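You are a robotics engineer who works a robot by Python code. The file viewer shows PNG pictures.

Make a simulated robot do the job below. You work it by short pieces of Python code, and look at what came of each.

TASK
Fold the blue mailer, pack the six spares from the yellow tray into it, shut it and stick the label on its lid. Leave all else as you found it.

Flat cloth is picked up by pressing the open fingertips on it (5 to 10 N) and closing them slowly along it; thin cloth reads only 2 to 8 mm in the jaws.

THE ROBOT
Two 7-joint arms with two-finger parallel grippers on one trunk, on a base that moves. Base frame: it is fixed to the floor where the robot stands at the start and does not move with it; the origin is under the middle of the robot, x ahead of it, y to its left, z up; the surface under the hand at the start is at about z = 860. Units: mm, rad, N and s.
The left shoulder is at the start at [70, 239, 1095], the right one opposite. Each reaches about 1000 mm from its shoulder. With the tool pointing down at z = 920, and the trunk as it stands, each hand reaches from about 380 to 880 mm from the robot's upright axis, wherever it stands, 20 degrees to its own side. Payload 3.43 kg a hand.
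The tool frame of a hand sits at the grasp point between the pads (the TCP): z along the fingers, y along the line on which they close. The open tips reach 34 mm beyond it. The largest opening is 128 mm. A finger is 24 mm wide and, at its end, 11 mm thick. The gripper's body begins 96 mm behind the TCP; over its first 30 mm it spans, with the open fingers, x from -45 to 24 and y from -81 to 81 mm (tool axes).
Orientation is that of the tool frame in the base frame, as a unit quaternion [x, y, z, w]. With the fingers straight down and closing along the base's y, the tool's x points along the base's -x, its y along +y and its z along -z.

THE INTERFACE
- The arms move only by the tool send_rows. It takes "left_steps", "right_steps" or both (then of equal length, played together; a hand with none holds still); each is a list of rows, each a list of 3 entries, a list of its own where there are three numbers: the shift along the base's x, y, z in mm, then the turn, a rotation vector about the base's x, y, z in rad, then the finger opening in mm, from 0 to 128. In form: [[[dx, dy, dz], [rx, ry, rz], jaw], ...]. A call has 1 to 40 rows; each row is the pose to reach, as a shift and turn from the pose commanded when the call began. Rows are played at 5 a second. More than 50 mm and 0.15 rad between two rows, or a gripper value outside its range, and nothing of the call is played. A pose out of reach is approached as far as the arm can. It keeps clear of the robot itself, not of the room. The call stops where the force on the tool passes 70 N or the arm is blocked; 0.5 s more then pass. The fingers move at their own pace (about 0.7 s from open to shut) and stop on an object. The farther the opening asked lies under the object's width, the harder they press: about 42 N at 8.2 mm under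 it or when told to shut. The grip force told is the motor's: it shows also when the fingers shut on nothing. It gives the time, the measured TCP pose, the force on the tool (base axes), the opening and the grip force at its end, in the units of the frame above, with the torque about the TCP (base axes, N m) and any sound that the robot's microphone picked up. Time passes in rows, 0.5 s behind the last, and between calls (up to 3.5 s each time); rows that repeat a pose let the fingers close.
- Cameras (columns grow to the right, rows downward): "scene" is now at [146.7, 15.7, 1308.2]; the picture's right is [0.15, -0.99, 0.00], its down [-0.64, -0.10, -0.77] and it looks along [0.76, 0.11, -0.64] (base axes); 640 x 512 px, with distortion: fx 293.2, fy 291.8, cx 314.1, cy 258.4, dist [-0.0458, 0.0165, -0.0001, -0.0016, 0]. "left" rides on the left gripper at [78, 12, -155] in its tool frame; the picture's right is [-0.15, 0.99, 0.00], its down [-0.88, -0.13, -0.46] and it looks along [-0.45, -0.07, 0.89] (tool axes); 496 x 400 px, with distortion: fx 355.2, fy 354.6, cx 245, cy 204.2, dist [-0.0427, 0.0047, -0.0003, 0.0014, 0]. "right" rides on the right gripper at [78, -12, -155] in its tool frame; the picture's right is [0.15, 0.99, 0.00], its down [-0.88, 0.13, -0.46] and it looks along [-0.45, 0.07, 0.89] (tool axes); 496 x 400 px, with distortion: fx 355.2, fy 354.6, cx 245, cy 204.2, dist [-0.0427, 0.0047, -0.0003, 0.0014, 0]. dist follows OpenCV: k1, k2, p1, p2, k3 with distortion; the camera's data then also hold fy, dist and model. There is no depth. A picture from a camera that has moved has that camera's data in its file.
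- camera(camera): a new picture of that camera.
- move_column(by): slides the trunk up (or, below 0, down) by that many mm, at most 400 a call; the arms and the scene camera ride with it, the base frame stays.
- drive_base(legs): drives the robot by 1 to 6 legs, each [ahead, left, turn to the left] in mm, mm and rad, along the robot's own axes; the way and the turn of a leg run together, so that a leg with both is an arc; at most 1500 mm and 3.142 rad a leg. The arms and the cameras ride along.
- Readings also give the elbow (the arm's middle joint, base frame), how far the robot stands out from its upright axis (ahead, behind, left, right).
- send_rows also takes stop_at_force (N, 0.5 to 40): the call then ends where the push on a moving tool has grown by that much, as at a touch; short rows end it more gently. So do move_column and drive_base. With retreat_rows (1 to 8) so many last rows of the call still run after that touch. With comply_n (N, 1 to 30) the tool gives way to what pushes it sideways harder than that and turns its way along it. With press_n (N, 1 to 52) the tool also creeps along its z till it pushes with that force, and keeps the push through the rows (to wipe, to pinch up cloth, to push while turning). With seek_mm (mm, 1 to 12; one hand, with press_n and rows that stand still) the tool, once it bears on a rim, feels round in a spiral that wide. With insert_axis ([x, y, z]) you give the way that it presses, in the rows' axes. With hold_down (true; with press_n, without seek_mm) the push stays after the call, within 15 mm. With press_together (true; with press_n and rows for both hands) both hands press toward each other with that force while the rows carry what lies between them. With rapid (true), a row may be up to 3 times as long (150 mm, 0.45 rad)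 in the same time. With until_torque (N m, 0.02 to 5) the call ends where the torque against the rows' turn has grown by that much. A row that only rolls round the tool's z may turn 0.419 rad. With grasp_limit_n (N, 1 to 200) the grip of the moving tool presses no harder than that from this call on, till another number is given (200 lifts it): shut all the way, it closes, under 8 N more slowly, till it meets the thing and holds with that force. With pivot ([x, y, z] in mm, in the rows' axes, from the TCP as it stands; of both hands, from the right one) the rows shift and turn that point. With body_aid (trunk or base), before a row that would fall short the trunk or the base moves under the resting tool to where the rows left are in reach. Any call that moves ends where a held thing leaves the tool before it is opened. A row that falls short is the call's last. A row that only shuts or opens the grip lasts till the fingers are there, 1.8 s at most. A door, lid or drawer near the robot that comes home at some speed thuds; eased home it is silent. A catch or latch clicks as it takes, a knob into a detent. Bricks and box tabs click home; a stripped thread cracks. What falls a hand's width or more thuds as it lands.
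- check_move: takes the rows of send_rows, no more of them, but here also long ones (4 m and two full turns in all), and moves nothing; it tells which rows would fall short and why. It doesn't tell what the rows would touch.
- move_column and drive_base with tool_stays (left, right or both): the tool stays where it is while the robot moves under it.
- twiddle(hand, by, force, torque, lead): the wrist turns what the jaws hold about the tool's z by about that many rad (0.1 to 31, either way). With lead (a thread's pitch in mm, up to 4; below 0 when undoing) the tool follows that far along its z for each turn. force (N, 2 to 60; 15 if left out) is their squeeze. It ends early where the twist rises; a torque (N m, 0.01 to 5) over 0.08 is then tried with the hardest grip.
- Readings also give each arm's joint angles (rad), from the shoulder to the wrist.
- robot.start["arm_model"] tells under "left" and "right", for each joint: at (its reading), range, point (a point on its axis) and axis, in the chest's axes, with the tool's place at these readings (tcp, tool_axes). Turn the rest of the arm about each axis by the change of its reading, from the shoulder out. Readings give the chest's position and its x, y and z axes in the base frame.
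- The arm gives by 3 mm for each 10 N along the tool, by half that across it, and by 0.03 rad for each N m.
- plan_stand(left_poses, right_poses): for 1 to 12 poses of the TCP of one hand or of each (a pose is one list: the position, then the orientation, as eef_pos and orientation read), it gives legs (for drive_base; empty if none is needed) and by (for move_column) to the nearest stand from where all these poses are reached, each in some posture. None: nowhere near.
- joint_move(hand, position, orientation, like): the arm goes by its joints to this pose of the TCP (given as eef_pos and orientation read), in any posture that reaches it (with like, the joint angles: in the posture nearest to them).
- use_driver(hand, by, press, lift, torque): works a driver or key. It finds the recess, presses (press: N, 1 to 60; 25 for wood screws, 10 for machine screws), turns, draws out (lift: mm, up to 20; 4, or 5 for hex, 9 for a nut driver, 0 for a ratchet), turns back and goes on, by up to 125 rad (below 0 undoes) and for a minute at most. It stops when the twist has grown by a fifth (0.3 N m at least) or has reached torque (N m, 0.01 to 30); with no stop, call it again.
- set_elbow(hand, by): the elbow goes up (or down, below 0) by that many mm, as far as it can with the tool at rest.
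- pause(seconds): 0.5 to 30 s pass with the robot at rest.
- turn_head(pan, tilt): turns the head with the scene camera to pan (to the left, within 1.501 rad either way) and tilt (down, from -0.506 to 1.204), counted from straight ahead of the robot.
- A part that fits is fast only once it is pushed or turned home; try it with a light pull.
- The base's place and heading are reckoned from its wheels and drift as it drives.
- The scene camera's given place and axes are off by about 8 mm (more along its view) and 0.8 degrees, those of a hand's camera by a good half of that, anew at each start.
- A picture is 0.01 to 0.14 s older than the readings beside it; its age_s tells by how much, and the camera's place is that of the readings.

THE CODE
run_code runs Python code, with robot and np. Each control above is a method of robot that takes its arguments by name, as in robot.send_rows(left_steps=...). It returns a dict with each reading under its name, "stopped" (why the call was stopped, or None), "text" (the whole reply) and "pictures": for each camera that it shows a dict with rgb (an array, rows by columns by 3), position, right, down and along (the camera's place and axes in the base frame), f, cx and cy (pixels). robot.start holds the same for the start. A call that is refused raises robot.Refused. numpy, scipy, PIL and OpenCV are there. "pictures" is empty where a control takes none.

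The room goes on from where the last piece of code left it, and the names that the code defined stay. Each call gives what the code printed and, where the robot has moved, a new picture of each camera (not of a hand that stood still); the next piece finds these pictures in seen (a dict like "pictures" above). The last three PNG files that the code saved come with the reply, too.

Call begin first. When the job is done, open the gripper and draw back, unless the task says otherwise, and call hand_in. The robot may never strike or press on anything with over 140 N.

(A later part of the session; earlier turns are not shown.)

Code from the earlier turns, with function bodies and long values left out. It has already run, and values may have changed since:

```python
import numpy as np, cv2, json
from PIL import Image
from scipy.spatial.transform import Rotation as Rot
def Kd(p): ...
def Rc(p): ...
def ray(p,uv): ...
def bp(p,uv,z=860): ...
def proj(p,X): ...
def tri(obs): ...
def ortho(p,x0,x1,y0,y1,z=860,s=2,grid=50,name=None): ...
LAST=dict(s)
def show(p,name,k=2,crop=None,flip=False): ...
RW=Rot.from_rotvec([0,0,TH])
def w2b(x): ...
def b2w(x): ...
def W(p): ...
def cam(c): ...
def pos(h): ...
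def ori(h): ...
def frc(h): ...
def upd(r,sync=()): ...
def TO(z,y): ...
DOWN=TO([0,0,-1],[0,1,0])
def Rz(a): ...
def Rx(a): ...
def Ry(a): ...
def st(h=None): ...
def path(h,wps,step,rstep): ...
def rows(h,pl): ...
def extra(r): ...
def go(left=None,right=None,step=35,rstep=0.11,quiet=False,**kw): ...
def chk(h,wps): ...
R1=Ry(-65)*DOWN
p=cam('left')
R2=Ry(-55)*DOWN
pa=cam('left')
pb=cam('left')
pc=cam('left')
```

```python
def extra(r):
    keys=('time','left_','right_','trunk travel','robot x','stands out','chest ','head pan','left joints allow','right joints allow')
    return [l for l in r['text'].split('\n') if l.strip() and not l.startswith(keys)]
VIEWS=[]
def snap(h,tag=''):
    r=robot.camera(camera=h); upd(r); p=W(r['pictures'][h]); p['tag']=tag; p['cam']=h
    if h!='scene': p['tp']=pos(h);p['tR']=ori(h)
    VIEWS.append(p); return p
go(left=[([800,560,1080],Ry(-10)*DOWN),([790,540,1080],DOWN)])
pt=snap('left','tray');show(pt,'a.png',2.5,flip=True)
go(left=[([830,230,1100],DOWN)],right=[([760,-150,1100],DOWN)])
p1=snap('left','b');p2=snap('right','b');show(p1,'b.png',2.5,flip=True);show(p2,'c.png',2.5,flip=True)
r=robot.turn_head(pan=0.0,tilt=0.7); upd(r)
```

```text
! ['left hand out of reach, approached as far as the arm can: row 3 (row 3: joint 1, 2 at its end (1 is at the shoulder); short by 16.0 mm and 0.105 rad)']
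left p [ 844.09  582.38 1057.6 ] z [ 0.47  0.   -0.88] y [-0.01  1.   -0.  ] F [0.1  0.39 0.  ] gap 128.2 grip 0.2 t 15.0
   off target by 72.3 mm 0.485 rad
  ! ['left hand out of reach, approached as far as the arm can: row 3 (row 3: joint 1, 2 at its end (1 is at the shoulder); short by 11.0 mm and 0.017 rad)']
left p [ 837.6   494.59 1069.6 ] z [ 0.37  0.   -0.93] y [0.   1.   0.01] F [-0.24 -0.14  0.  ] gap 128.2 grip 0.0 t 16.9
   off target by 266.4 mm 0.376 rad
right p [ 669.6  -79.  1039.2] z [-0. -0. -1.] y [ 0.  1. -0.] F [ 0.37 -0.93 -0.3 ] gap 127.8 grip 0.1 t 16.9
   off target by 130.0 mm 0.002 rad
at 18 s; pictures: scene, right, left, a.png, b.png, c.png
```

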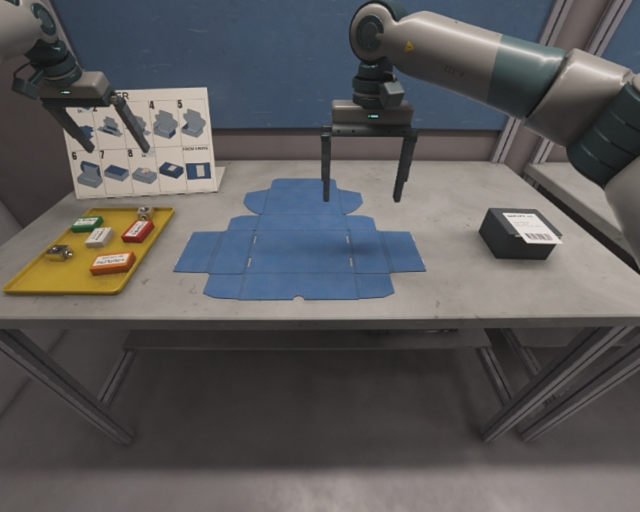

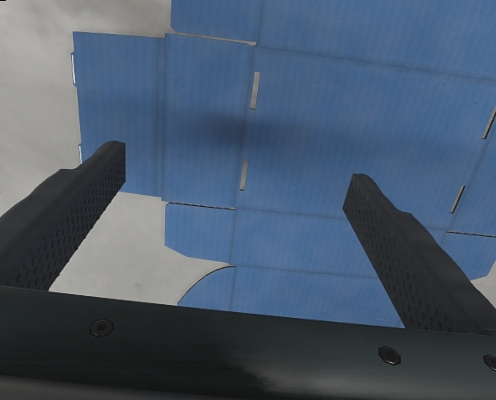

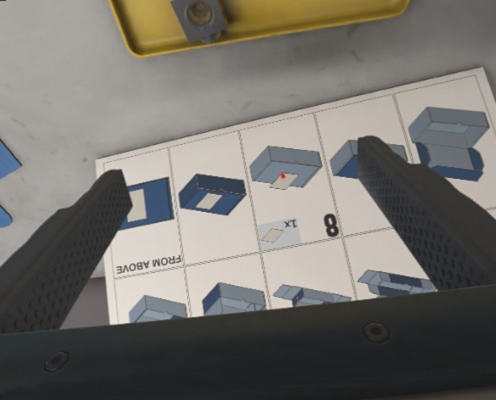

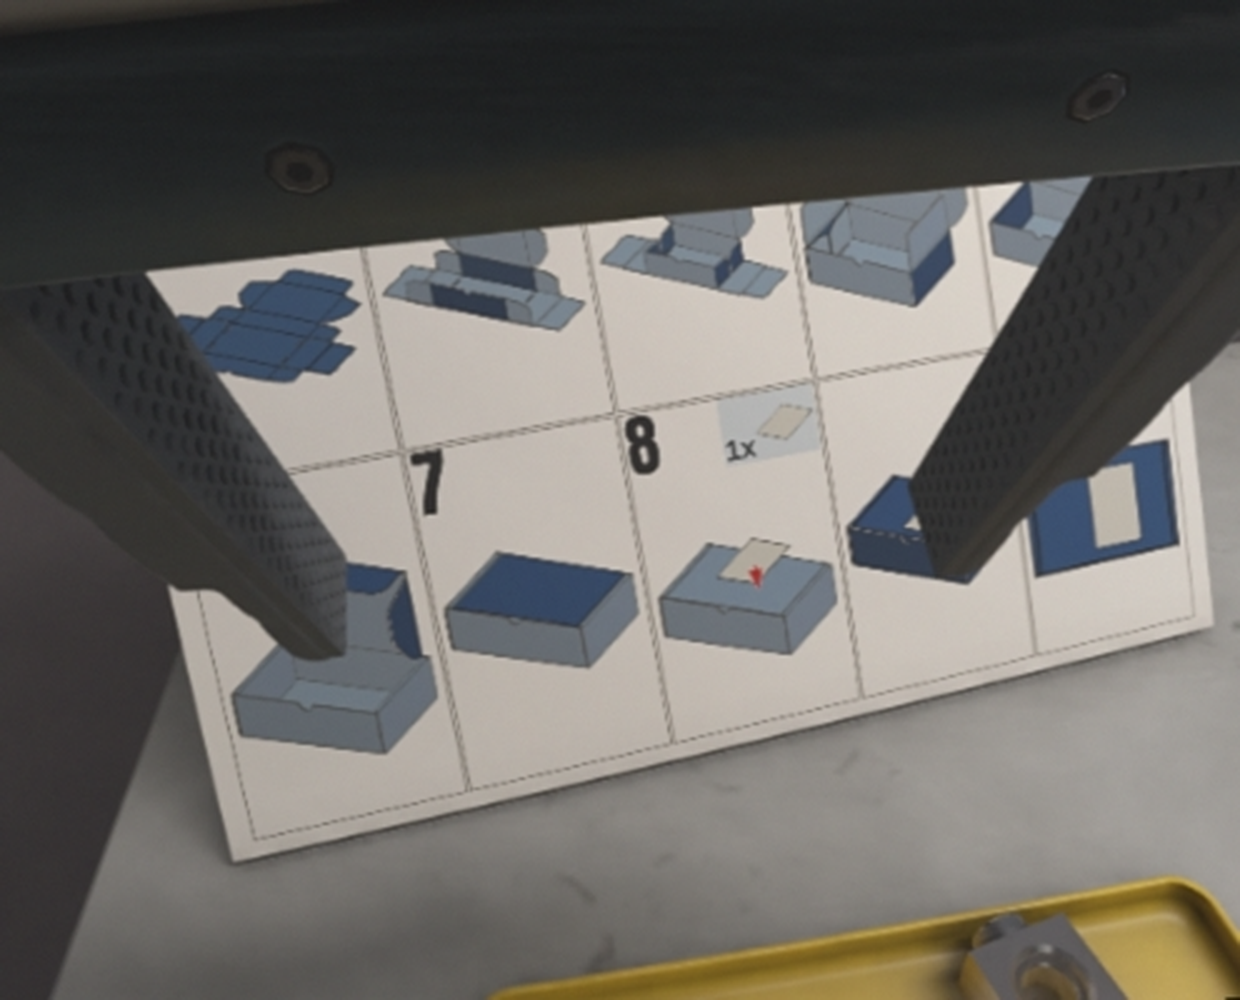

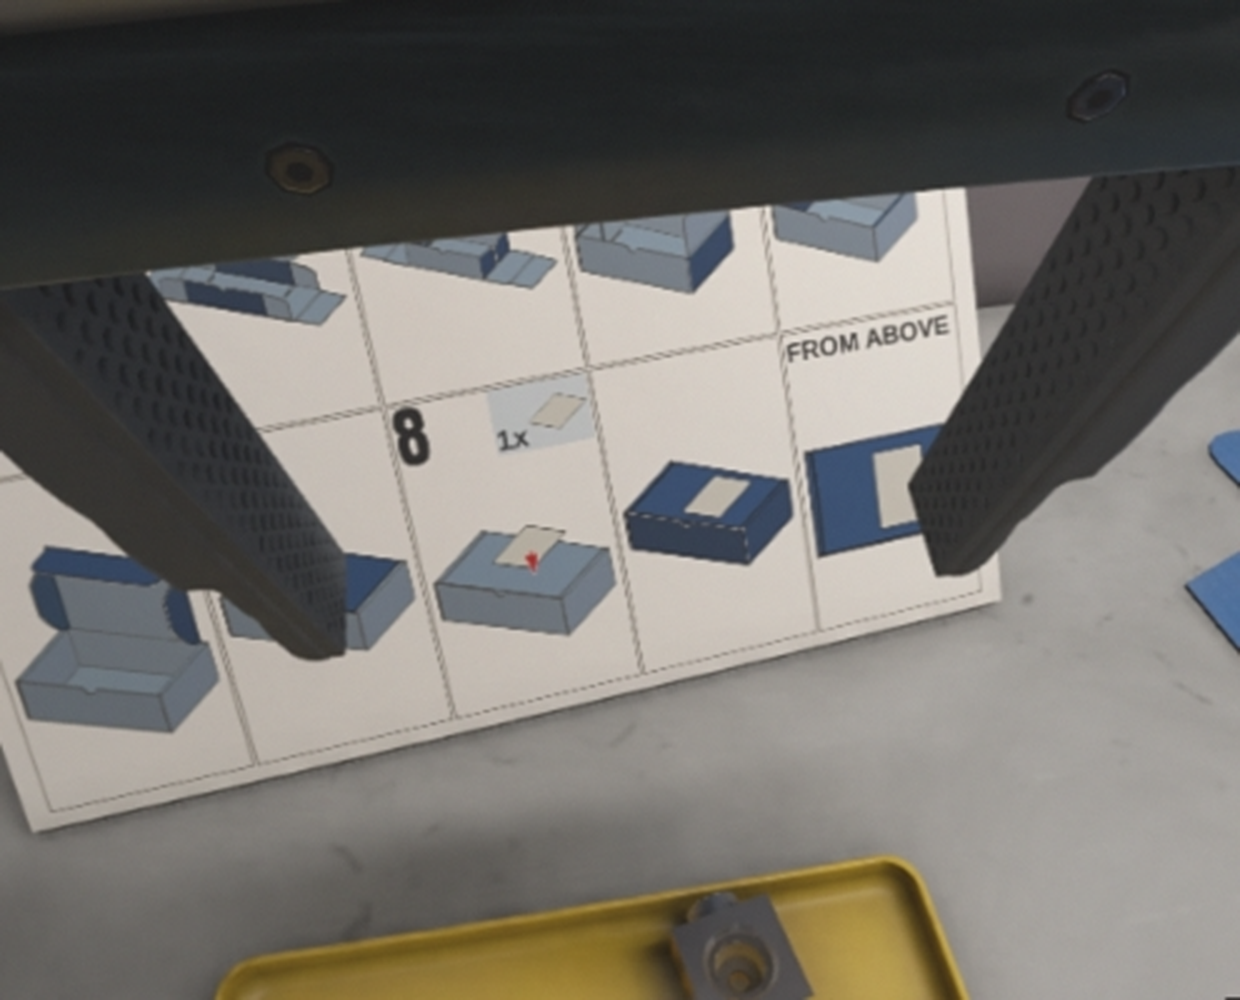

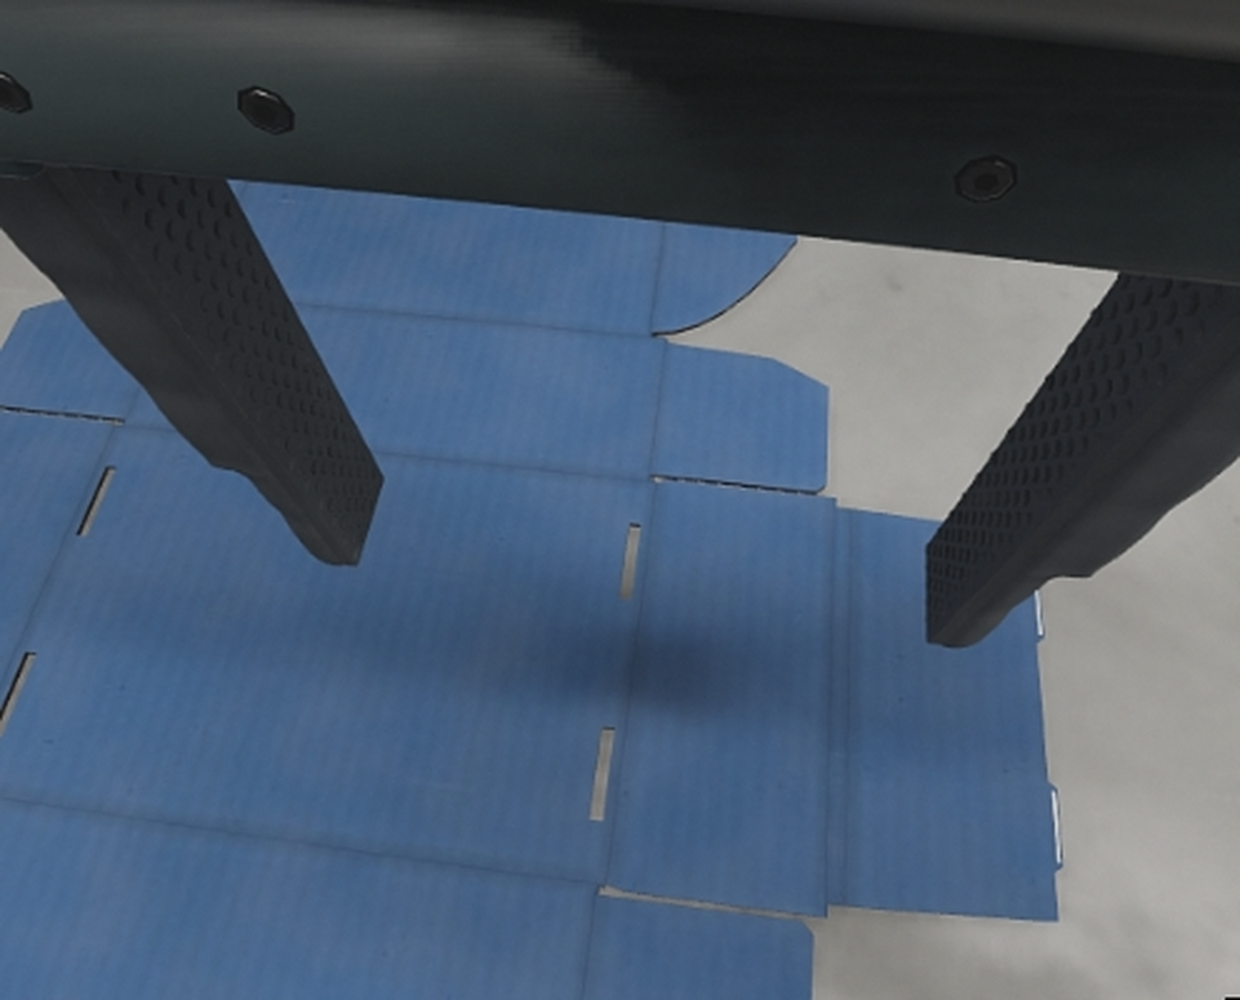

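```python
AM=robot.start['arm_model']
def chest():
    return b2w(LAST['chest position']), RW.inv().as_matrix()@np.array(LAST['chest axes']).T
def rodr(a,t):
    K=np.array([[0,-a[2],a[1]],[a[2],0,-a[0]],[-a[1],a[0],0]]);return np.eye(3)+np.sin(t)*K+(1-np.cos(t))*K@K
_AM={h:dict(at=np.array(AM[h]['at']),pt=np.array(AM[h]['point']),ax=np.array(AM[h]['axis'])/np.linalg.norm(AM[h]['axis'],axis=1)[:,None],rg=np.array(AM[h]['range']),tcp=np.array(AM[h]['tcp']),R=Rot.from_matrix(np.array(AM[h]['tool_axes']).T).as_matrix()) for h in AM}
def fk(h,q,ch=None):
    m=_AM[h]; t,R=ch if ch is not None else chest(); t=t.copy();R=R.copy();pts=[];axs=[]
    for i in range(7):
        pts.append(R@m['pt'][i]+t);axs.append(R@m['ax'][i])
        Ri=rodr(m['ax'][i],q[i]-m['at'][i]); t=t+R@(m['pt'][i]-Ri@m['pt'][i]);R=R@Ri
    return R@m['tcp']+t,R@m['R'],np.array(pts),np.array(axs)
def Q(h): return np.array(LAST[h+'_joint angles'])
for h in('left','right'):
    p,R,pts,axs=fk(h,Q(h));print(h,Q(h),p-pos(h),(Rot.from_matrix(R)*ori(h).inv()).magnitude());print(pts, b2w(LAST[h+'_elbow']))
def ik(h,p,R,q0,ch=None,it=60,center=0.0,qref=None):
    m=_AM[h];q=np.array(q0,float);lo,hi=m['rg'][:,0]+0.03,m['rg'][:,1]-0.03
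    ch=ch if ch is not None else chest()
    for k in range(it):
        t,Rm,pts,axs=fk(h,q,ch)
        e=np.r_[(p-t)/300,(R*Rot.from_matrix(Rm).inv()).as_rotvec()]
        if np.linalg.norm(e)<1e-3 and k>(10 if center else 0): break
        J=np.r_[np.cross(axs,t-pts).T/300,axs.T]
        free=np.ones(7,bool)
        for _ in range(3):
            Jf=J*free
            Ji=Jf.T@np.linalg.inv(Jf@Jf.T+1e-3*np.eye(6));dq=Ji@e
            if center and k<it-15:
                g=-(q-(lo+hi)/2)/((hi-lo)/2)**2 if qref is None else (qref-q)
                dq+=(np.eye(7)-Ji@Jf)@(g*center)*free
            bad=((q+dq<lo)|(q+dq>hi))&free&((q<=lo+1e-6)|(q>=hi-1e-6))
            if not bad.any():break
            free&=~bad
        dq*=min(1,0.4/max(1e-9,np.abs(dq).max()));q=np.clip(q+dq,lo,hi)
    t,Rm,pts,axs=fk(h,q,ch)
    return q,np.linalg.norm(p-t),(R*Rot.from_matrix(Rm).inv()).magnitude()
def iks(h,p,R,n=30,ch=None):
    m=_AM[h];out=[];rng=np.random.default_rng(0)
    for i in range(n):
        q,e,a=ik(h,np.array(p,float),R,rng.uniform(m['rg'][:,0],m['rg'][:,1]),ch,it=90,center=0.3)
        if e<1.5 and a<0.01:
            mg=np.minimum(q-m['rg'][:,0],m['rg'][:,1]-q).min()
            if all(np.abs(q-o[1]).max()>0.35 for o in out): out.append((mg,q,fk(h,q,ch)[2][3]))
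    out.sort(key=lambda o:-o[0]);return out
for o in iks('left',[700,300,1000],DOWN): print(round(o[0],2),o[1],o[2])
```

```text
left [-1.14  2.54  1.08  0.63  1.97 -1.33 -0.02] [-3.89 -0.34  4.4 ] 0.003514899085907518
[[  71.54  163.69 1093.79]
 [  71.67  239.79 1093.86]
 [ 168.52  312.   1137.85]
 [ 415.56  456.44 1233.06]
 [ 519.76  488.67 1260.89]
 [ 746.27  493.37 1293.23]
 [ 766.63  493.6  1242.14]] [ 412.39  454.04 1234.3 ]
right [ 1.83  0.33 -1.49  1.34 -1.37  1.78 -2.09] [-4.44 -0.09  3.64] 0.0028178315928727208
[[  71.31 -162.92 1093.65]
 [  71.25 -239.02 1093.63]
 [ 189.   -280.58 1124.2 ]
 [ 473.21 -346.62 1200.76]
 [ 552.87 -272.66 1230.07]
 [ 664.61  -78.92 1278.85]
 [ 664.68  -78.94 1223.85]] [ 472.58 -347.78 1203.  ]
0.46 [ 2.    0.64 -1.95  1.32 -1.21  1.55 -2.53] [ 406.99  469.2  1233.15]
0.13 [ 1.66  0.65 -1.33  1.32  1.57 -1.88  0.67] [ 428.73  474.99 1134.71]
0.07 [ 1.61  0.64 -1.22  1.32 -1.64  1.93 -2.47] [ 432.82  470.98 1118.32]
0.05 [ 2.16 -0.35  2.28  1.32 -2.24 -1.31 -0.67] [ 425.47  113.92 1302.28]
0.04 [ 2.26 -0.25  2.53  1.32  0.67  1.19  2.6 ] [ 413.83  151.41 1337.93]
0.03 [-1.07  2.54  1.04  1.32  2.02 -1.47  0.58] [ 402.64  460.36 1256.28]
at 18 s; pictures: none, as the robot has not moved
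```

```python
def jm(h,p,R,like=None):
    kw={} if like is None else dict(like=[float(v) for v in like])
    r=robot.joint_move(hand=h,position=w2b(p).tolist(),orientation=(RW*R).as_quat().tolist(),**kw)
    upd(r,('left','right')); ex=extra(r)
    if ex: print('  !',ex)
    st(h);print(Q(h)); return r
def col(by):
    r=robot.move_column(by=by);upd(r,('left','right'));print(extra(r),LAST['chest position']);return r
chk('left',[([700,500,1100],None),([520,480,1130],DOWN)])
for o in iks('left',[520,480,1130],DOWN): print(round(o[0],2),o[1],o[2])
```

```text
every row is in reach
0.22 [-0.28  2.34  0.3   1.63  2.3  -1.47  0.25] [ 187.28  540.22 1378.39]
0.18 [ 2.36 -0.22  1.92  1.63  0.8   1.44  1.94] [ 377.71  174.03 1387.91]
0.17 [-0.32  2.27  0.42  1.63 -0.92  1.54 -2.83] [ 191.31  559.16 1355.14]
0.14 [ 2.02 -0.26  1.44  1.63  1.11  1.78  1.7 ] [ 449.75  160.27 1281.43]
0.14 [ 2.04 -0.26  1.45  1.63 -2.04 -1.77 -1.44] [ 447.35  159.61 1285.91]
0.03 [ 2.25  1.12 -1.75  1.63 -1.25  1.98 -2.6 ] [ 243.12  611.76 1223.3 ]
0.03 [ 2.25  1.12 -1.75  1.63  1.9  -1.98  0.55] [ 243.21  611.77 1223.17]
at 18 s; pictures: scene
```

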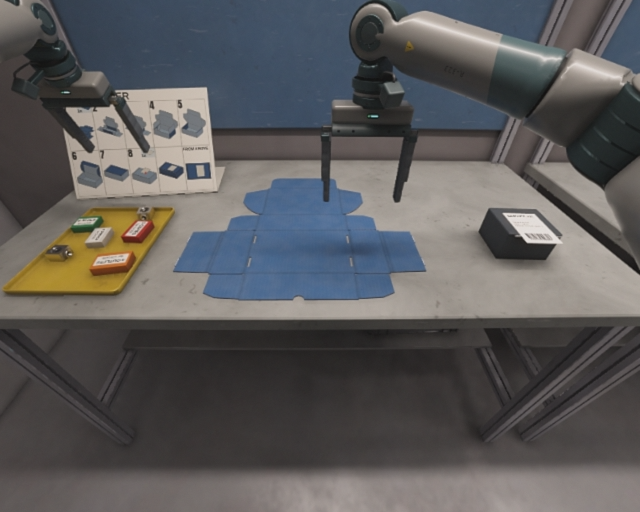

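```python
go(left=[([700,500,1100],None),([600,480,1100],DOWN)])
col(230)
st()
for h,p in(('left',[650,450,1100]),('left',[700,120,900]),('right',[700,-50,900]),('right',[650,-250,1100])):
    print(h,p)
    for o in iks(h,p,DOWN): print(round(o[0],2),o[1],o[2])
```

```text
left p [ 600.08  481.21 1097.1 ] z [-0.  0. -1.] y [-0.  1.  0.] F [-0.2   1.19 -1.4 ] gap 128.2 grip 0.1 t 21.3
   off target by 3.1 mm 0.005 rad
[] [5.7, 1.8, 1322.1]
left p [ 601.67  480.99 1327.3 ] z [-0.  0. -1.] y [-0.  1.  0.] F [0.5 0.7 0.6] gap 128.2 grip 0.1 t 24.8
right p [ 669.42  -76.57 1269.8 ] z [-0. -0. -1.] y [ 0.  1. -0.] F [-0.77  0.21  0.1 ] gap 127.8 grip 0.0 t 24.8
left [650, 450, 1100]
0.41 [ 1.59  0.99 -1.56  1.46  1.58 -1.6   0.48] [ 336.43  576.7  1326.69]
0.32 [ 1.85  0.96 -1.98  1.46 -1.39  1.41 -2.68] [ 337.45  570.19 1384.36]
0.24 [ 1.97 -0.16  2.2   1.46 -2.08 -1.11 -1.05] [ 472.83  196.07 1471.92]
0.21 [ 1.31  0.95 -1.11  1.46  1.39 -1.8   0.46] [ 341.    568.32 1265.89]
0.17 [ 2.08 -0.07  2.4   1.46  0.85  0.97  2.2 ] [ 459.3   230.59 1508.7 ]
0.15 [ 1.24  0.92 -0.99  1.47 -1.81  1.86 -2.69] [ 343.25  563.06 1248.75]
0.14 [-0.93  2.43  0.42  1.47  2.21 -1.02  0.29] [ 357.44  508.76 1495.52]
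0.14 [ 1.74 -0.26  1.8   1.46 -1.76 -1.4  -1.17] [ 489.32  156.74 1386.02]
0.13 [ 1.66 -0.28  1.68  1.46  1.47  1.5   1.96] [ 491.76  152.   1357.23]
left [700, 120, 900]
0.53 [ 1.2   0.35 -1.42  1.23 -1.9   1.48 -2.28] [ 459.85  354.58 1178.37]
0.51 [ 1.18  0.35 -1.37  1.23  1.21 -1.5   0.86] [ 457.36  353.13 1170.72]
0.16 [ 0.88  0.17 -0.7   1.23  0.64 -1.85  0.6 ] [ 415.17  289.59 1068.79]
right [700, -50, 900]
0.54 [ 1.22  0.21 -1.45  1.13 -1.9   1.47 -2.22] [ 473.67 -297.52 1180.66]
0.45 [ 1.15  0.19 -1.29  1.13  1.12 -1.56  0.89] [ 464.35 -292.03 1154.8 ]
0.18 [ 0.91  0.04 -0.74  1.13  0.6  -1.82  0.66] [ 424.94 -238.02 1077.29]
right [650, -250, 1100]
0.56 [ 1.87  0.66 -2.01  1.62 -1.34  1.32 -2.26] [ 415.97 -481.74 1413.4 ]
0.18 [ 1.35  0.67 -1.17  1.62 -1.74  1.83 -2.25] [ 419.66 -484.29 1255.12]
0.15 [ 1.32  0.66 -1.13  1.62  1.38 -1.86  0.89] [ 420.02 -481.05 1245.96]
at 25 s; pictures: scene, right, left
```

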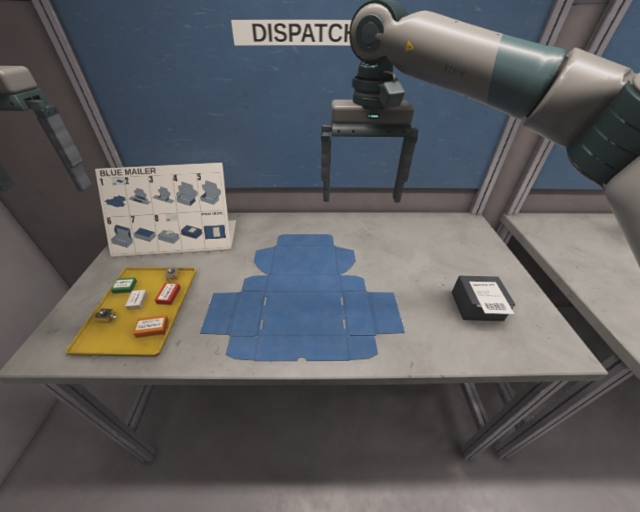

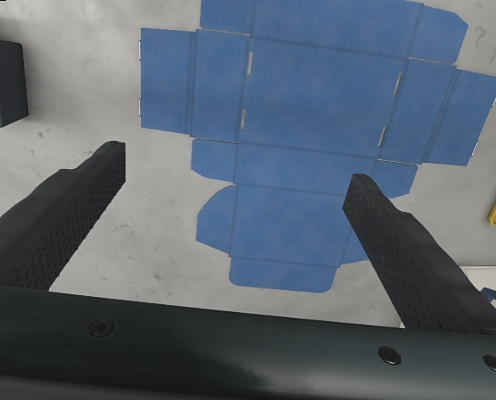

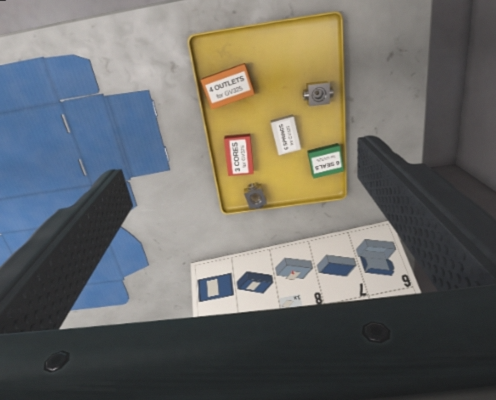

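```python
jm('left',[650,450,1200],DOWN,like=[1.7,0.99,-1.56,1.46,1.58,-1.6,0.48])
VIEWS.clear()
snap('scene','s0')
go(right=[([650,-250,1100],DOWN)],left=[([640,200,1080],DOWN)])
snap('left','L0');snap('scene','s1')
go(left=[([600,230,990],DOWN)]);snap('left','L1')
go(left=[([800,150,1030],DOWN)]);snap('left','L2')
go(left=[([680,130,1020],Rz(-60)*DOWN)]);snap('left','L3')
go(left=[([680,170,1020],Rz(50)*DOWN)]);snap('left','L4')
go(left=[([650,400,1100],DOWN)])
def sheet(ps,name,k=1.3,ncol=2):
    ims=[cv2.resize(np.ascontiguousarray(p['rgb']),(int(496*k),int(400*k)),interpolation=cv2.INTER_CUBIC) for p in ps]
    while len(ims)%ncol: ims.append(np.zeros_like(ims[0]))
    Image.fromarray(np.vstack([np.hstack(ims[i:i+ncol]) for i in range(0,len(ims),ncol)])).save(name)
sheet([v for v in VIEWS if v['cam']=='left'],'a.png',1,3)
```

```text
left p [ 651.09  450.46 1199.2 ] z [ 0. -0. -1.] y [-0.  1. -0.] F [ 0.58 -0.15  0.  ] gap 128.2 grip 0.0 t 32.2
[ 1.72  0.96 -1.49  1.44  1.63 -1.78  0.48]
left p [ 638.14  198.73 1081.9 ] z [ 0. -0. -1.] y [-0.  1. -0.] F [-0.1  -0.39 -0.3 ] gap 128.2 grip 0.0 t 35.2
right p [ 650.76 -252.9  1100.7 ] z [-0. -0. -1.] y [ 0.  1. -0.] F [ 0.1   0.39 -0.6 ] gap 127.8 grip 0.0 t 35.2
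   off target by 3.1 mm 0.002 rad
left p [599.34 230.26 990.9 ] z [ 0. -0. -1.] y [-0.  1. -0.] F [-0.14  0.24  0.1 ] gap 128.2 grip 0.0 t 36.4
left p [ 800.66  148.77 1030.1 ] z [ 0.  0. -1.] y [-0.  1.  0.] F [ 0.32  0.43 -0.2 ] gap 128.2 grip 0.0 t 38.5
left p [ 678.99  127.84 1020.9 ] z [ 0.01  0.01 -1.  ] y [0.87 0.5  0.01] F [ 0.05 -0.22  0.2 ] gap 128.2 grip 0.0 t 40.9
left p [ 679.56  169.29 1022.6 ] z [-0.01  0.   -1.  ] y [-0.76  0.65  0.01] F [-0.19  0.05 -0.3 ] gap 128.2 grip 0.1 t 45.0
left p [ 648.68  400.19 1101.3 ] z [-0. -0. -1.] y [ 0.  1. -0.] F [ 0.31 -0.39  0.4 ] gap 128.2 grip 0.1 t 47.6
at 48 s; pictures: scene, right, left, a.png
```

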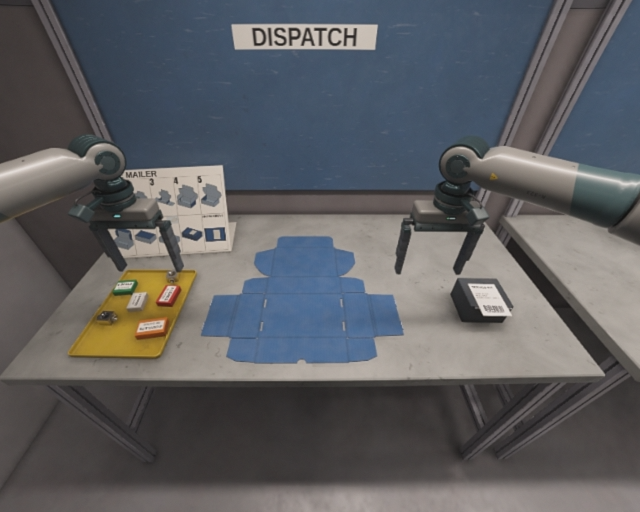

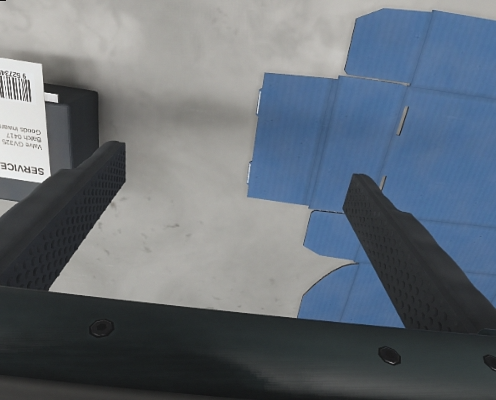

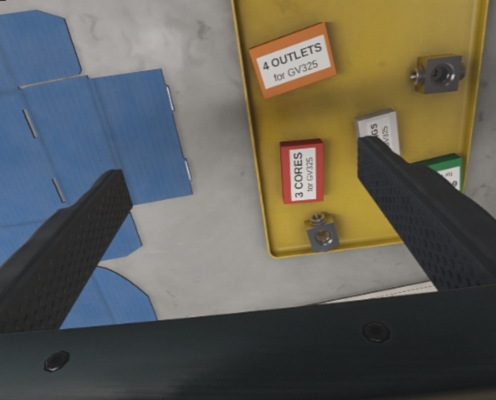

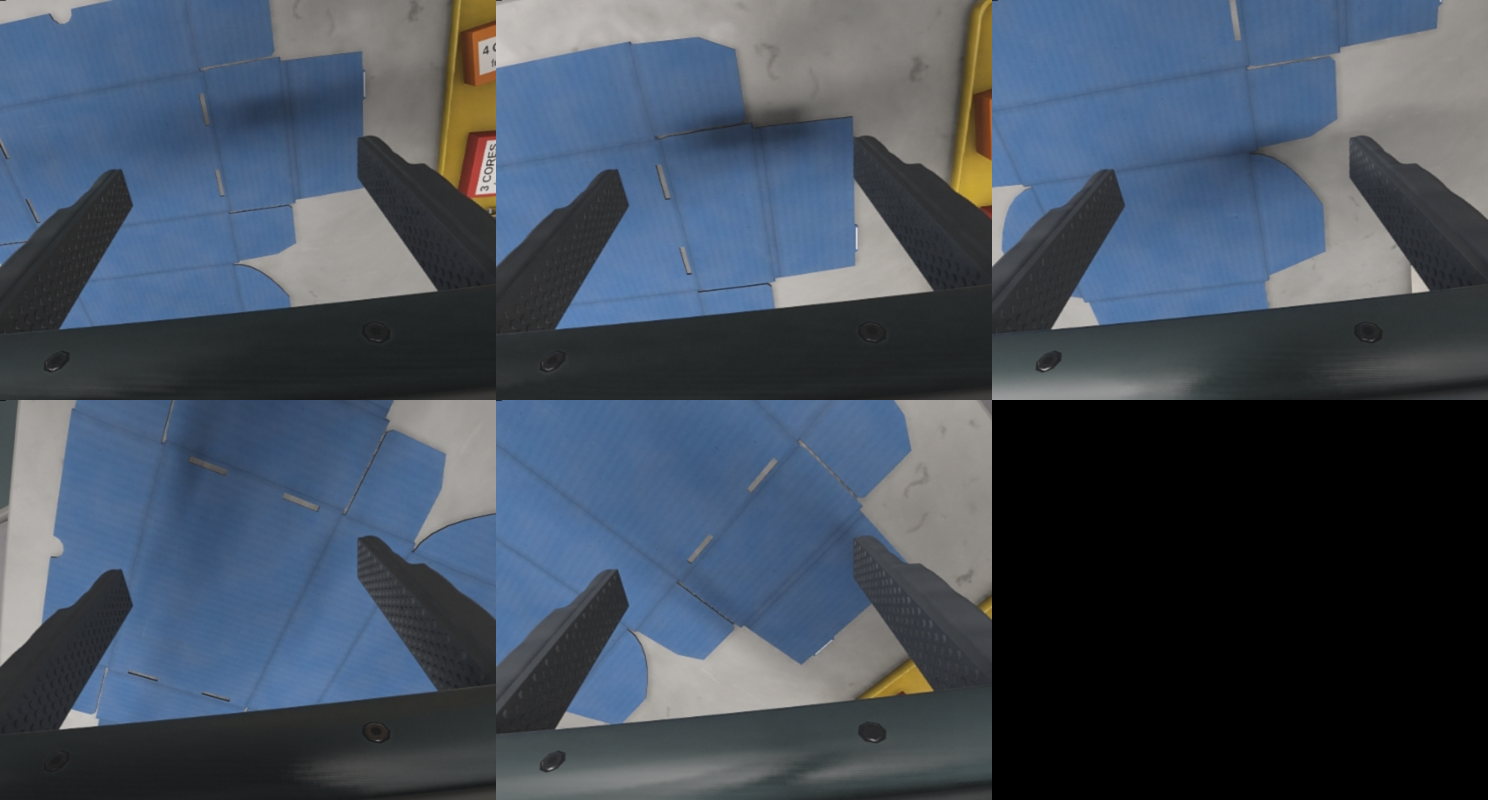

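```python
snap('left','L5');snap('right','R00')
go(right=[([640,-110,1080],DOWN)]);snap('right','R0')
go(right=[([600,-120,990],DOWN)]);snap('right','R1')
go(right=[([800,-70,1030],DOWN)]);snap('right','R2')
go(right=[([680,-50,1020],Rz(60)*DOWN)]);snap('right','R3')
go(right=[([680,-90,1020],Rz(-50)*DOWN)]);snap('right','R4')
go(right=[([650,40,1100],DOWN)]);snap('right','R5')
go(right=[([680,-440,1080],DOWN)]);snap('right','R6')
go(right=[([600,-440,1030],Ry(-25)*DOWN)]);snap('right','R7')
go(right=[([650,-300,1100],DOWN)]);snap('scene','s2')
sheet([v for v in VIEWS if v['cam']=='right'],'a.png',1,3)
```

```text
right p [ 641.71 -111.1  1080.1 ] z [-0. -0. -1.] y [ 0.  1. -0.] F [ 0.24 -0.27  0.4 ] gap 127.8 grip 0.1 t 49.4
right p [ 601.03 -118.91  989.9 ] z [-0. -0. -1.] y [ 0.  1. -0.] F [0.32 0.02 0.4 ] gap 127.8 grip 0.1 t 51.0
right p [ 800.27  -70.5  1029.9 ] z [-0. -0. -1.] y [ 0.  1. -0.] F [ 0.7 -0.5  0.1] gap 127.8 grip 0.1 t 53.8
  ! ['right hand out of reach, approached as far as the arm can: row 9 (row 9: joint 7 at its end (1 is at the shoulder); short by 8.0 mm and 0.07 rad)']
right p [ 699.98  -55.41 1020.9 ] z [ 0.  0. -1.] y [-0.76  0.65  0.  ] F [-0.66 -0.14  1.3 ] gap 127.8 grip 0.1 t 56.8
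   off target by 20.7 mm 0.180 rad
right p [ 679.23  -91.39 1021.  ] z [-0.  0. -1.] y [ 0.77  0.64 -0.  ] F [-0.39  0.1   0.1 ] gap 127.8 grip 0.0 t 60.7
right p [ 650.08   39.81 1100.1 ] z [-0. -0. -1.] y [-0.  1. -0.] F [-0.34  0.3  -0.1 ] gap 127.8 grip 0.0 t 62.8
right p [ 681.94 -437.93 1080.9 ] z [ 0.  0. -1.] y [-0.  1.  0.] F [-0.06  0.53 -0.1 ] gap 127.8 grip 0.1 t 67.0
right p [ 600.12 -440.9  1030.9 ] z [ 0.42 -0.   -0.91] y [0. 1. 0.] F [0.  0.  0.2] gap 127.8 grip 0.1 t 68.3
right p [ 648.77 -299.66 1101.6 ] z [-0.  0. -1.] y [-0.  1.  0.] F [-0.39 -0.31  0.4 ] gap 127.8 grip 0.0 t 70.0
at 70 s; pictures: scene, right, a.png
```

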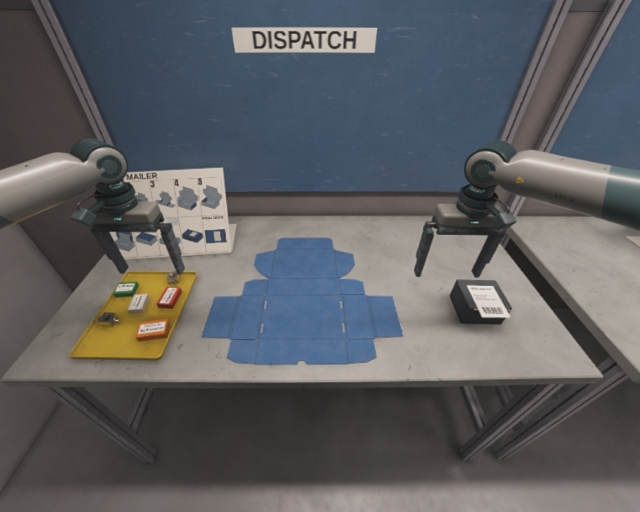

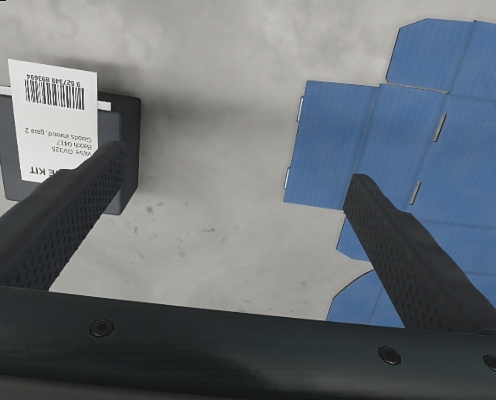

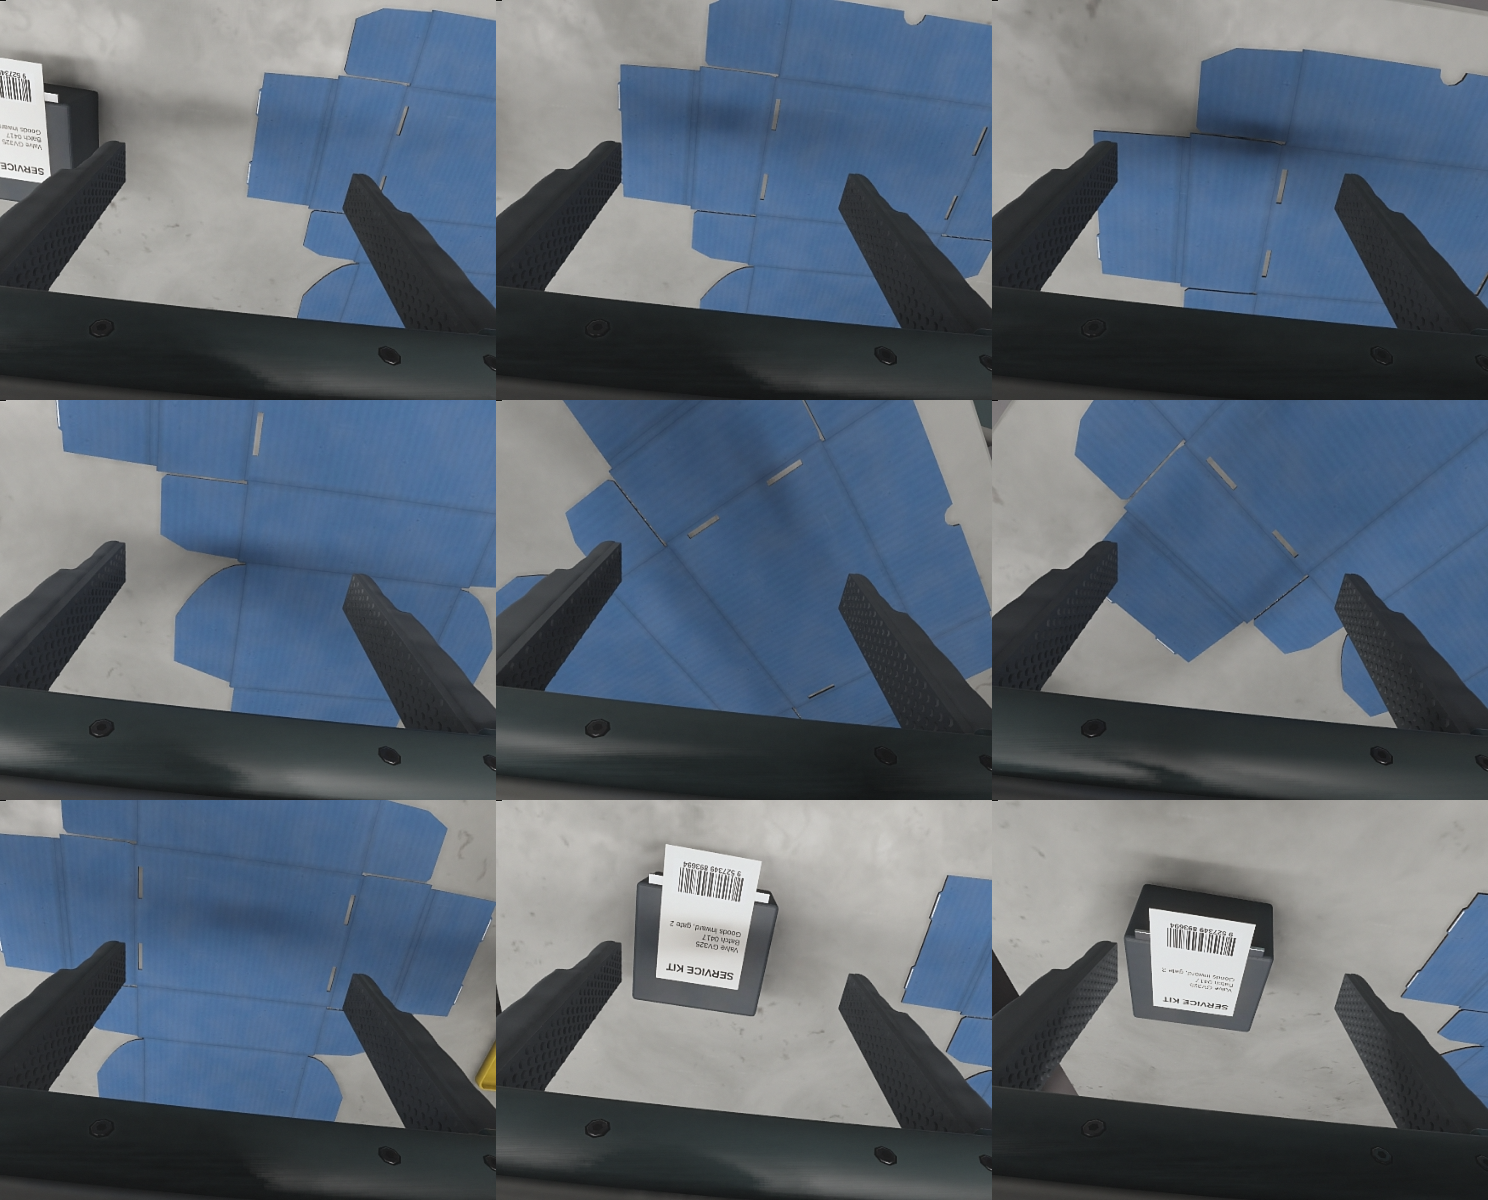

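```python
V={v['tag']:v for v in VIEWS}
ortho(V['R5'],500,1120,-280,350,z=861,s=1.8,name='a.png')
ortho(V['s2'],500,1120,-280,350,z=861,s=1.8,name='b.png')
```

```text
at 70 s; pictures: a.png, b.png
```

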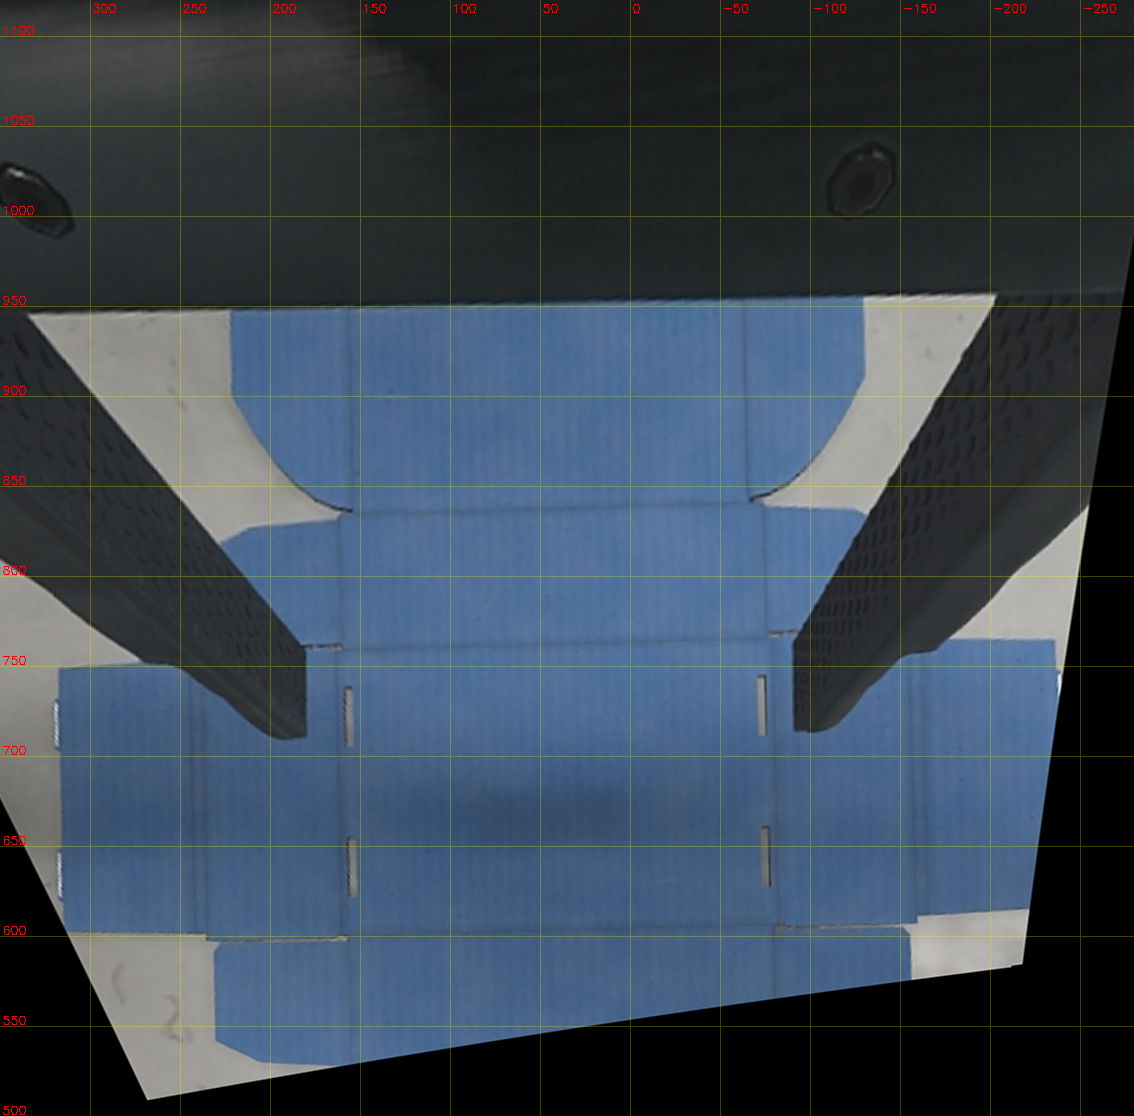

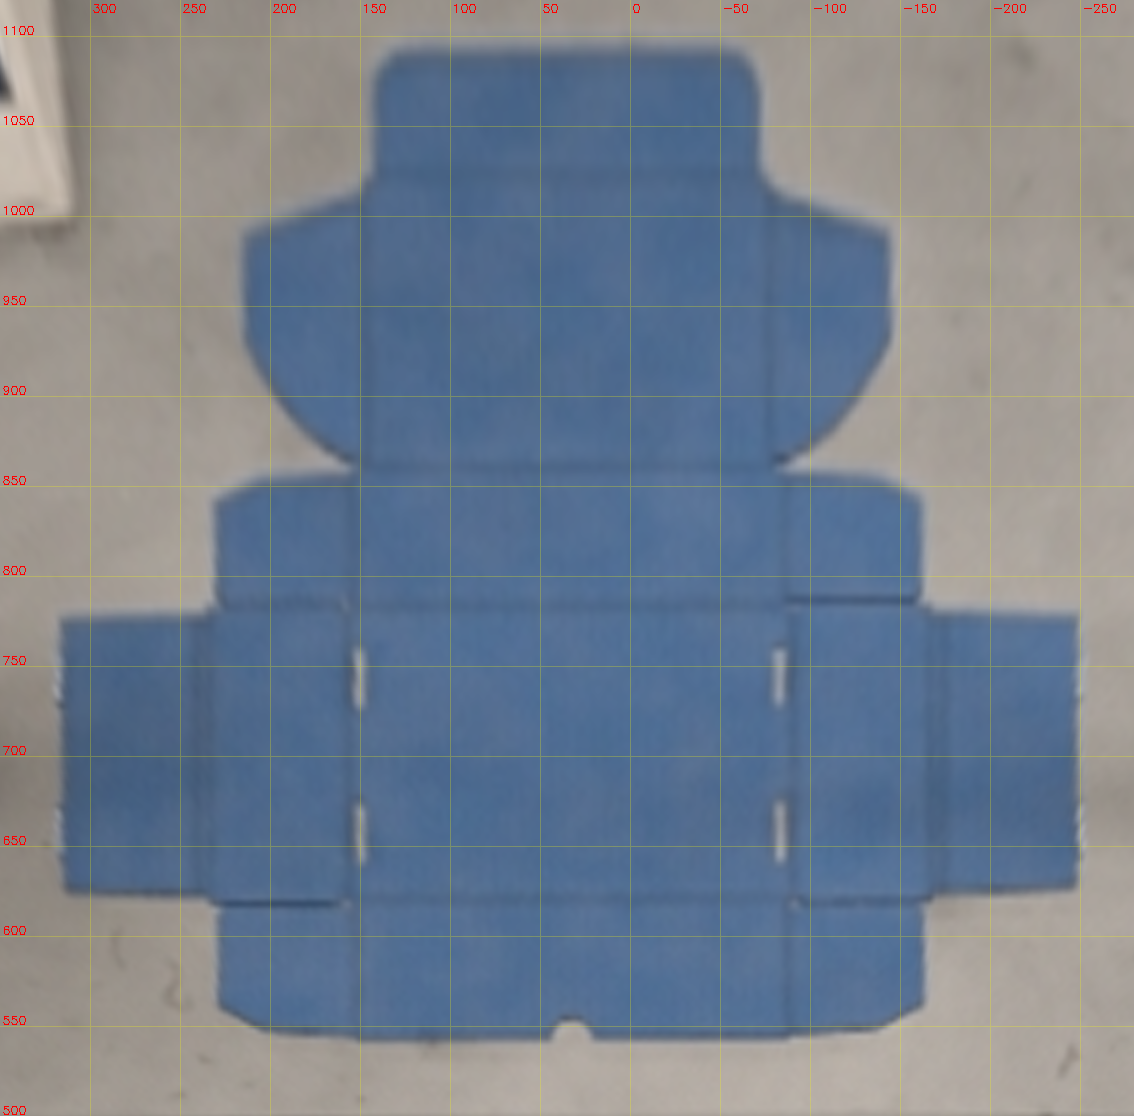

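```python
from scipy.optimize import least_squares
CAL={c:np.zeros(6) for c in('left','right','scene')}
def C(p,cal=None):
    c=CAL[p['cam']] if cal is None else cal
    R0=Rc(p); U,_,Vt=np.linalg.svd(R0);R0=U@Vt
    q=dict(p);q['position']=np.array(p['position'])+R0.T@c[:3]
    R=Rot.from_rotvec(c[3:]*1e-3).as_matrix()@R0
    q['right'],q['down'],q['along']=R;return q
GM={}
for h in('left','right'):
    mx=np.max([v['rgb'].max(2) for v in VIEWS if v['cam']==h],0)
    m=np.zeros((400,496),np.uint8)
    if h=='left':
        cv2.fillPoly(m,[np.array([[0,262],[100,172],[124,165],[136,205],[66,325],[432,287],[355,178],[355,132],[385,132],[496,212],[496,400],[0,400]])],1)
    else:
        cv2.fillPoly(m,[np.array([[0,210],[100,140],[128,138],[128,182],[55,287],[400,324],[340,208],[350,170],[372,170],[420,212],[496,300],[496,400],[0,400]])],1)
    GM[h]=cv2.dilate(m,np.ones((5,5),np.uint8))
def patch(p,X,half,s=2):
    im=ortho(p,X[0]-half,X[0]+half,X[1]-half,X[1]+half,z=X[2],s=s,grid=0).astype('f4')
    q=dict(p);ok=np.ones(p['rgb'].shape,np.uint8)*255
    if p['cam']!='scene': ok[GM[p['cam']]>0]=0
    q['rgb']=ok;m=ortho(q,X[0]-half,X[0]+half,X[1]-half,X[1]+half,z=X[2],s=s,grid=0)[...,0]>250
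    return im[...,0]/(im[...,2]+5),m
FE=dict(sLF=(638,155,22),sLB=(722,157,22),sRF=(644,-75,22),sRB=(728,-73,22),wLF=(602,314,12),wLB=(749,317,12),wRB=(764,-236,12),wRF=(615,-238,12),
 eLF=(536,222,18),eRF=(545,-148,18),kLF=(598,233,12),kRF=(607,-157,12),kLB=(756,236,12),kRB=(767,-155,12),lidL=(836,162,15),lidR=(842,-74,15),dL=(965,221,15),dR=(972,-129,15),eLB=(822,222,18),eRB=(832,-142,18),notch=(537,38,16),tL=(1058,148,18),tR=(1062,-55,18))
FX={k:np.array([v[0],v[1],861.]) for k,v in FE.items()}
def match(search):
    obs=[]
    for k,X in FX.items():
        hf=FE[k][2];cand=[]
        for t,v in V.items():
            a,m=patch(C(v),X,hf)
            if m.all(): cand.append((np.linalg.norm(v['position']-X)+(0 if v['cam']=='right' else 150),t,a))
        if not cand: continue
        cand.sort(key=lambda c:c[0]);ref=cand[0][2]
        for t,v in V.items():
            cv=C(v);b,m=patch(cv,X,hf+search)
            r=cv2.matchTemplate(cv2.GaussianBlur(b,(0,0),1),cv2.GaussianBlur(ref,(0,0),1),cv2.TM_CCOEFF_NORMED)
            mm=cv2.matchTemplate(m.astype('f4'),np.ones_like(ref),cv2.TM_CCORR)/ref.size
            r[mm<0.995]=-1
            i,j=np.unravel_index(r.argmax(),r.shape)
            if r[i,j]<(0.8 if v['cam']!='scene' else 0.6) or i in(0,r.shape[0]-1) or j in(0,r.shape[1]-1) or r[i-1:i+2,j-1:j+2].min()<0: continue
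            di=0.5*(r[i-1,j]-r[i+1,j])/(r[i-1,j]-2*r[i,j]+r[i+1,j]);dj=0.5*(r[i,j-1]-r[i,j+1])/(r[i,j-1]-2*r[i,j]+r[i,j+1])
            Y=X+np.array([search-(i+di)/2,search-(j+dj)/2,0])
            obs.append((k,t,proj(cv,Y)))
    return obs
def ba(obs):
    ks=sorted({o[0] for o in obs});cs=['left','right','scene']
    x0=np.r_[np.concatenate([CAL[c] for c in cs]),np.concatenate([FX[k] for k in ks])]
    byv={}
    for k,t,uv in obs: byv.setdefault(t,[]).append((ks.index(k),uv))
    def f(x):
        cal={c:x[6*i:6*i+6] for i,c in enumerate(cs)};X=x[18:].reshape(-1,3);r=[]
        for t,l in byv.items():
            r.append((proj(C(V[t],cal[V[t]['cam']]),X[[a for a,b in l]]).reshape(-1,2)-np.array([b for a,b in l])).ravel())
        r.append(x[:18]/np.array([4,4,5,8,8,8]*2+[8,8,10,14,14,14])*0.5);r.append((X[:,2]-861)/60)
        return np.concatenate(r)
    so=least_squares(f,x0,loss='soft_l1',f_scale=0.7);x=so.x
    for i,c in enumerate(cs): CAL[c]=x[6*i:6*i+6]
    for i,k in enumerate(ks): FX[k]=x[18+3*i:21+3*i]
    r=f(x)[:2*len(obs)];print('n',len(obs),'med',np.median(np.abs(r)),'rms',r.std())
for sr in(28,12,6,4):
    obs=match(sr);ba(obs)
print(CAL)
for k in FX: print(k,FX[k],sum(o[0]==k for o in obs))
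```

```text
n 146 med 0.17176403625354908 rms 1.1482171491926632
n 156 med 0.1405323809700718 rms 0.4213855937191881
n 154 med 0.13456737845399402 rms 0.35957235886198097
n 155 med 0.1344642690826845 rms 0.36834255982816744
{'left': array([ 5.22,  3.12,  5.21, -0.69,  3.75,  7.67]), 'right': array([ 1.4 , -0.75, -0.76,  5.96, -9.27, -4.92]), 'scene': array([-6.09, -0.05,  4.66, 15.23, 10.59, 12.63])}
sLF [638.09 159.65 863.91] 9
sLB [721.61 164.03 862.81] 9
sRF [640.02 -71.59 863.62] 10
sRB [728.31 -69.48 864.2 ] 8
wLF [607.06 315.12 862.68] 5
wLB [755.   318.43 864.01] 7
wRB [ 763.71 -229.46  865.65] 7
wRF [ 616.19 -229.74  864.51] 6
eLF [540.12 224.72 864.12] 6
eRF [ 542.93 -143.26  865.2 ] 5
kLF [600.5  235.71 863.51] 8
kRF [ 603.94 -151.91  864.01] 8
kLB [761.48 238.1  864.36] 8
kRB [ 763.49 -151.92  863.37] 11
lidL [835.23 167.16 865.1 ] 6
lidR [840.46 -69.92 864.15] 7
dL [959.16 222.3  871.26] 3
dR [ 970.53 -123.46  864.2 ] 4
eLB [826.03 224.32 863.91] 8
eRB [ 830.82 -137.37  864.47] 8
notch [535.1   41.19 863.62] 6
tL [1026.64  162.33  860.74] 3
tR [1037.23  -36.79  859.91] 3
at 70 s; pictures: none, as the robot has not moved
```

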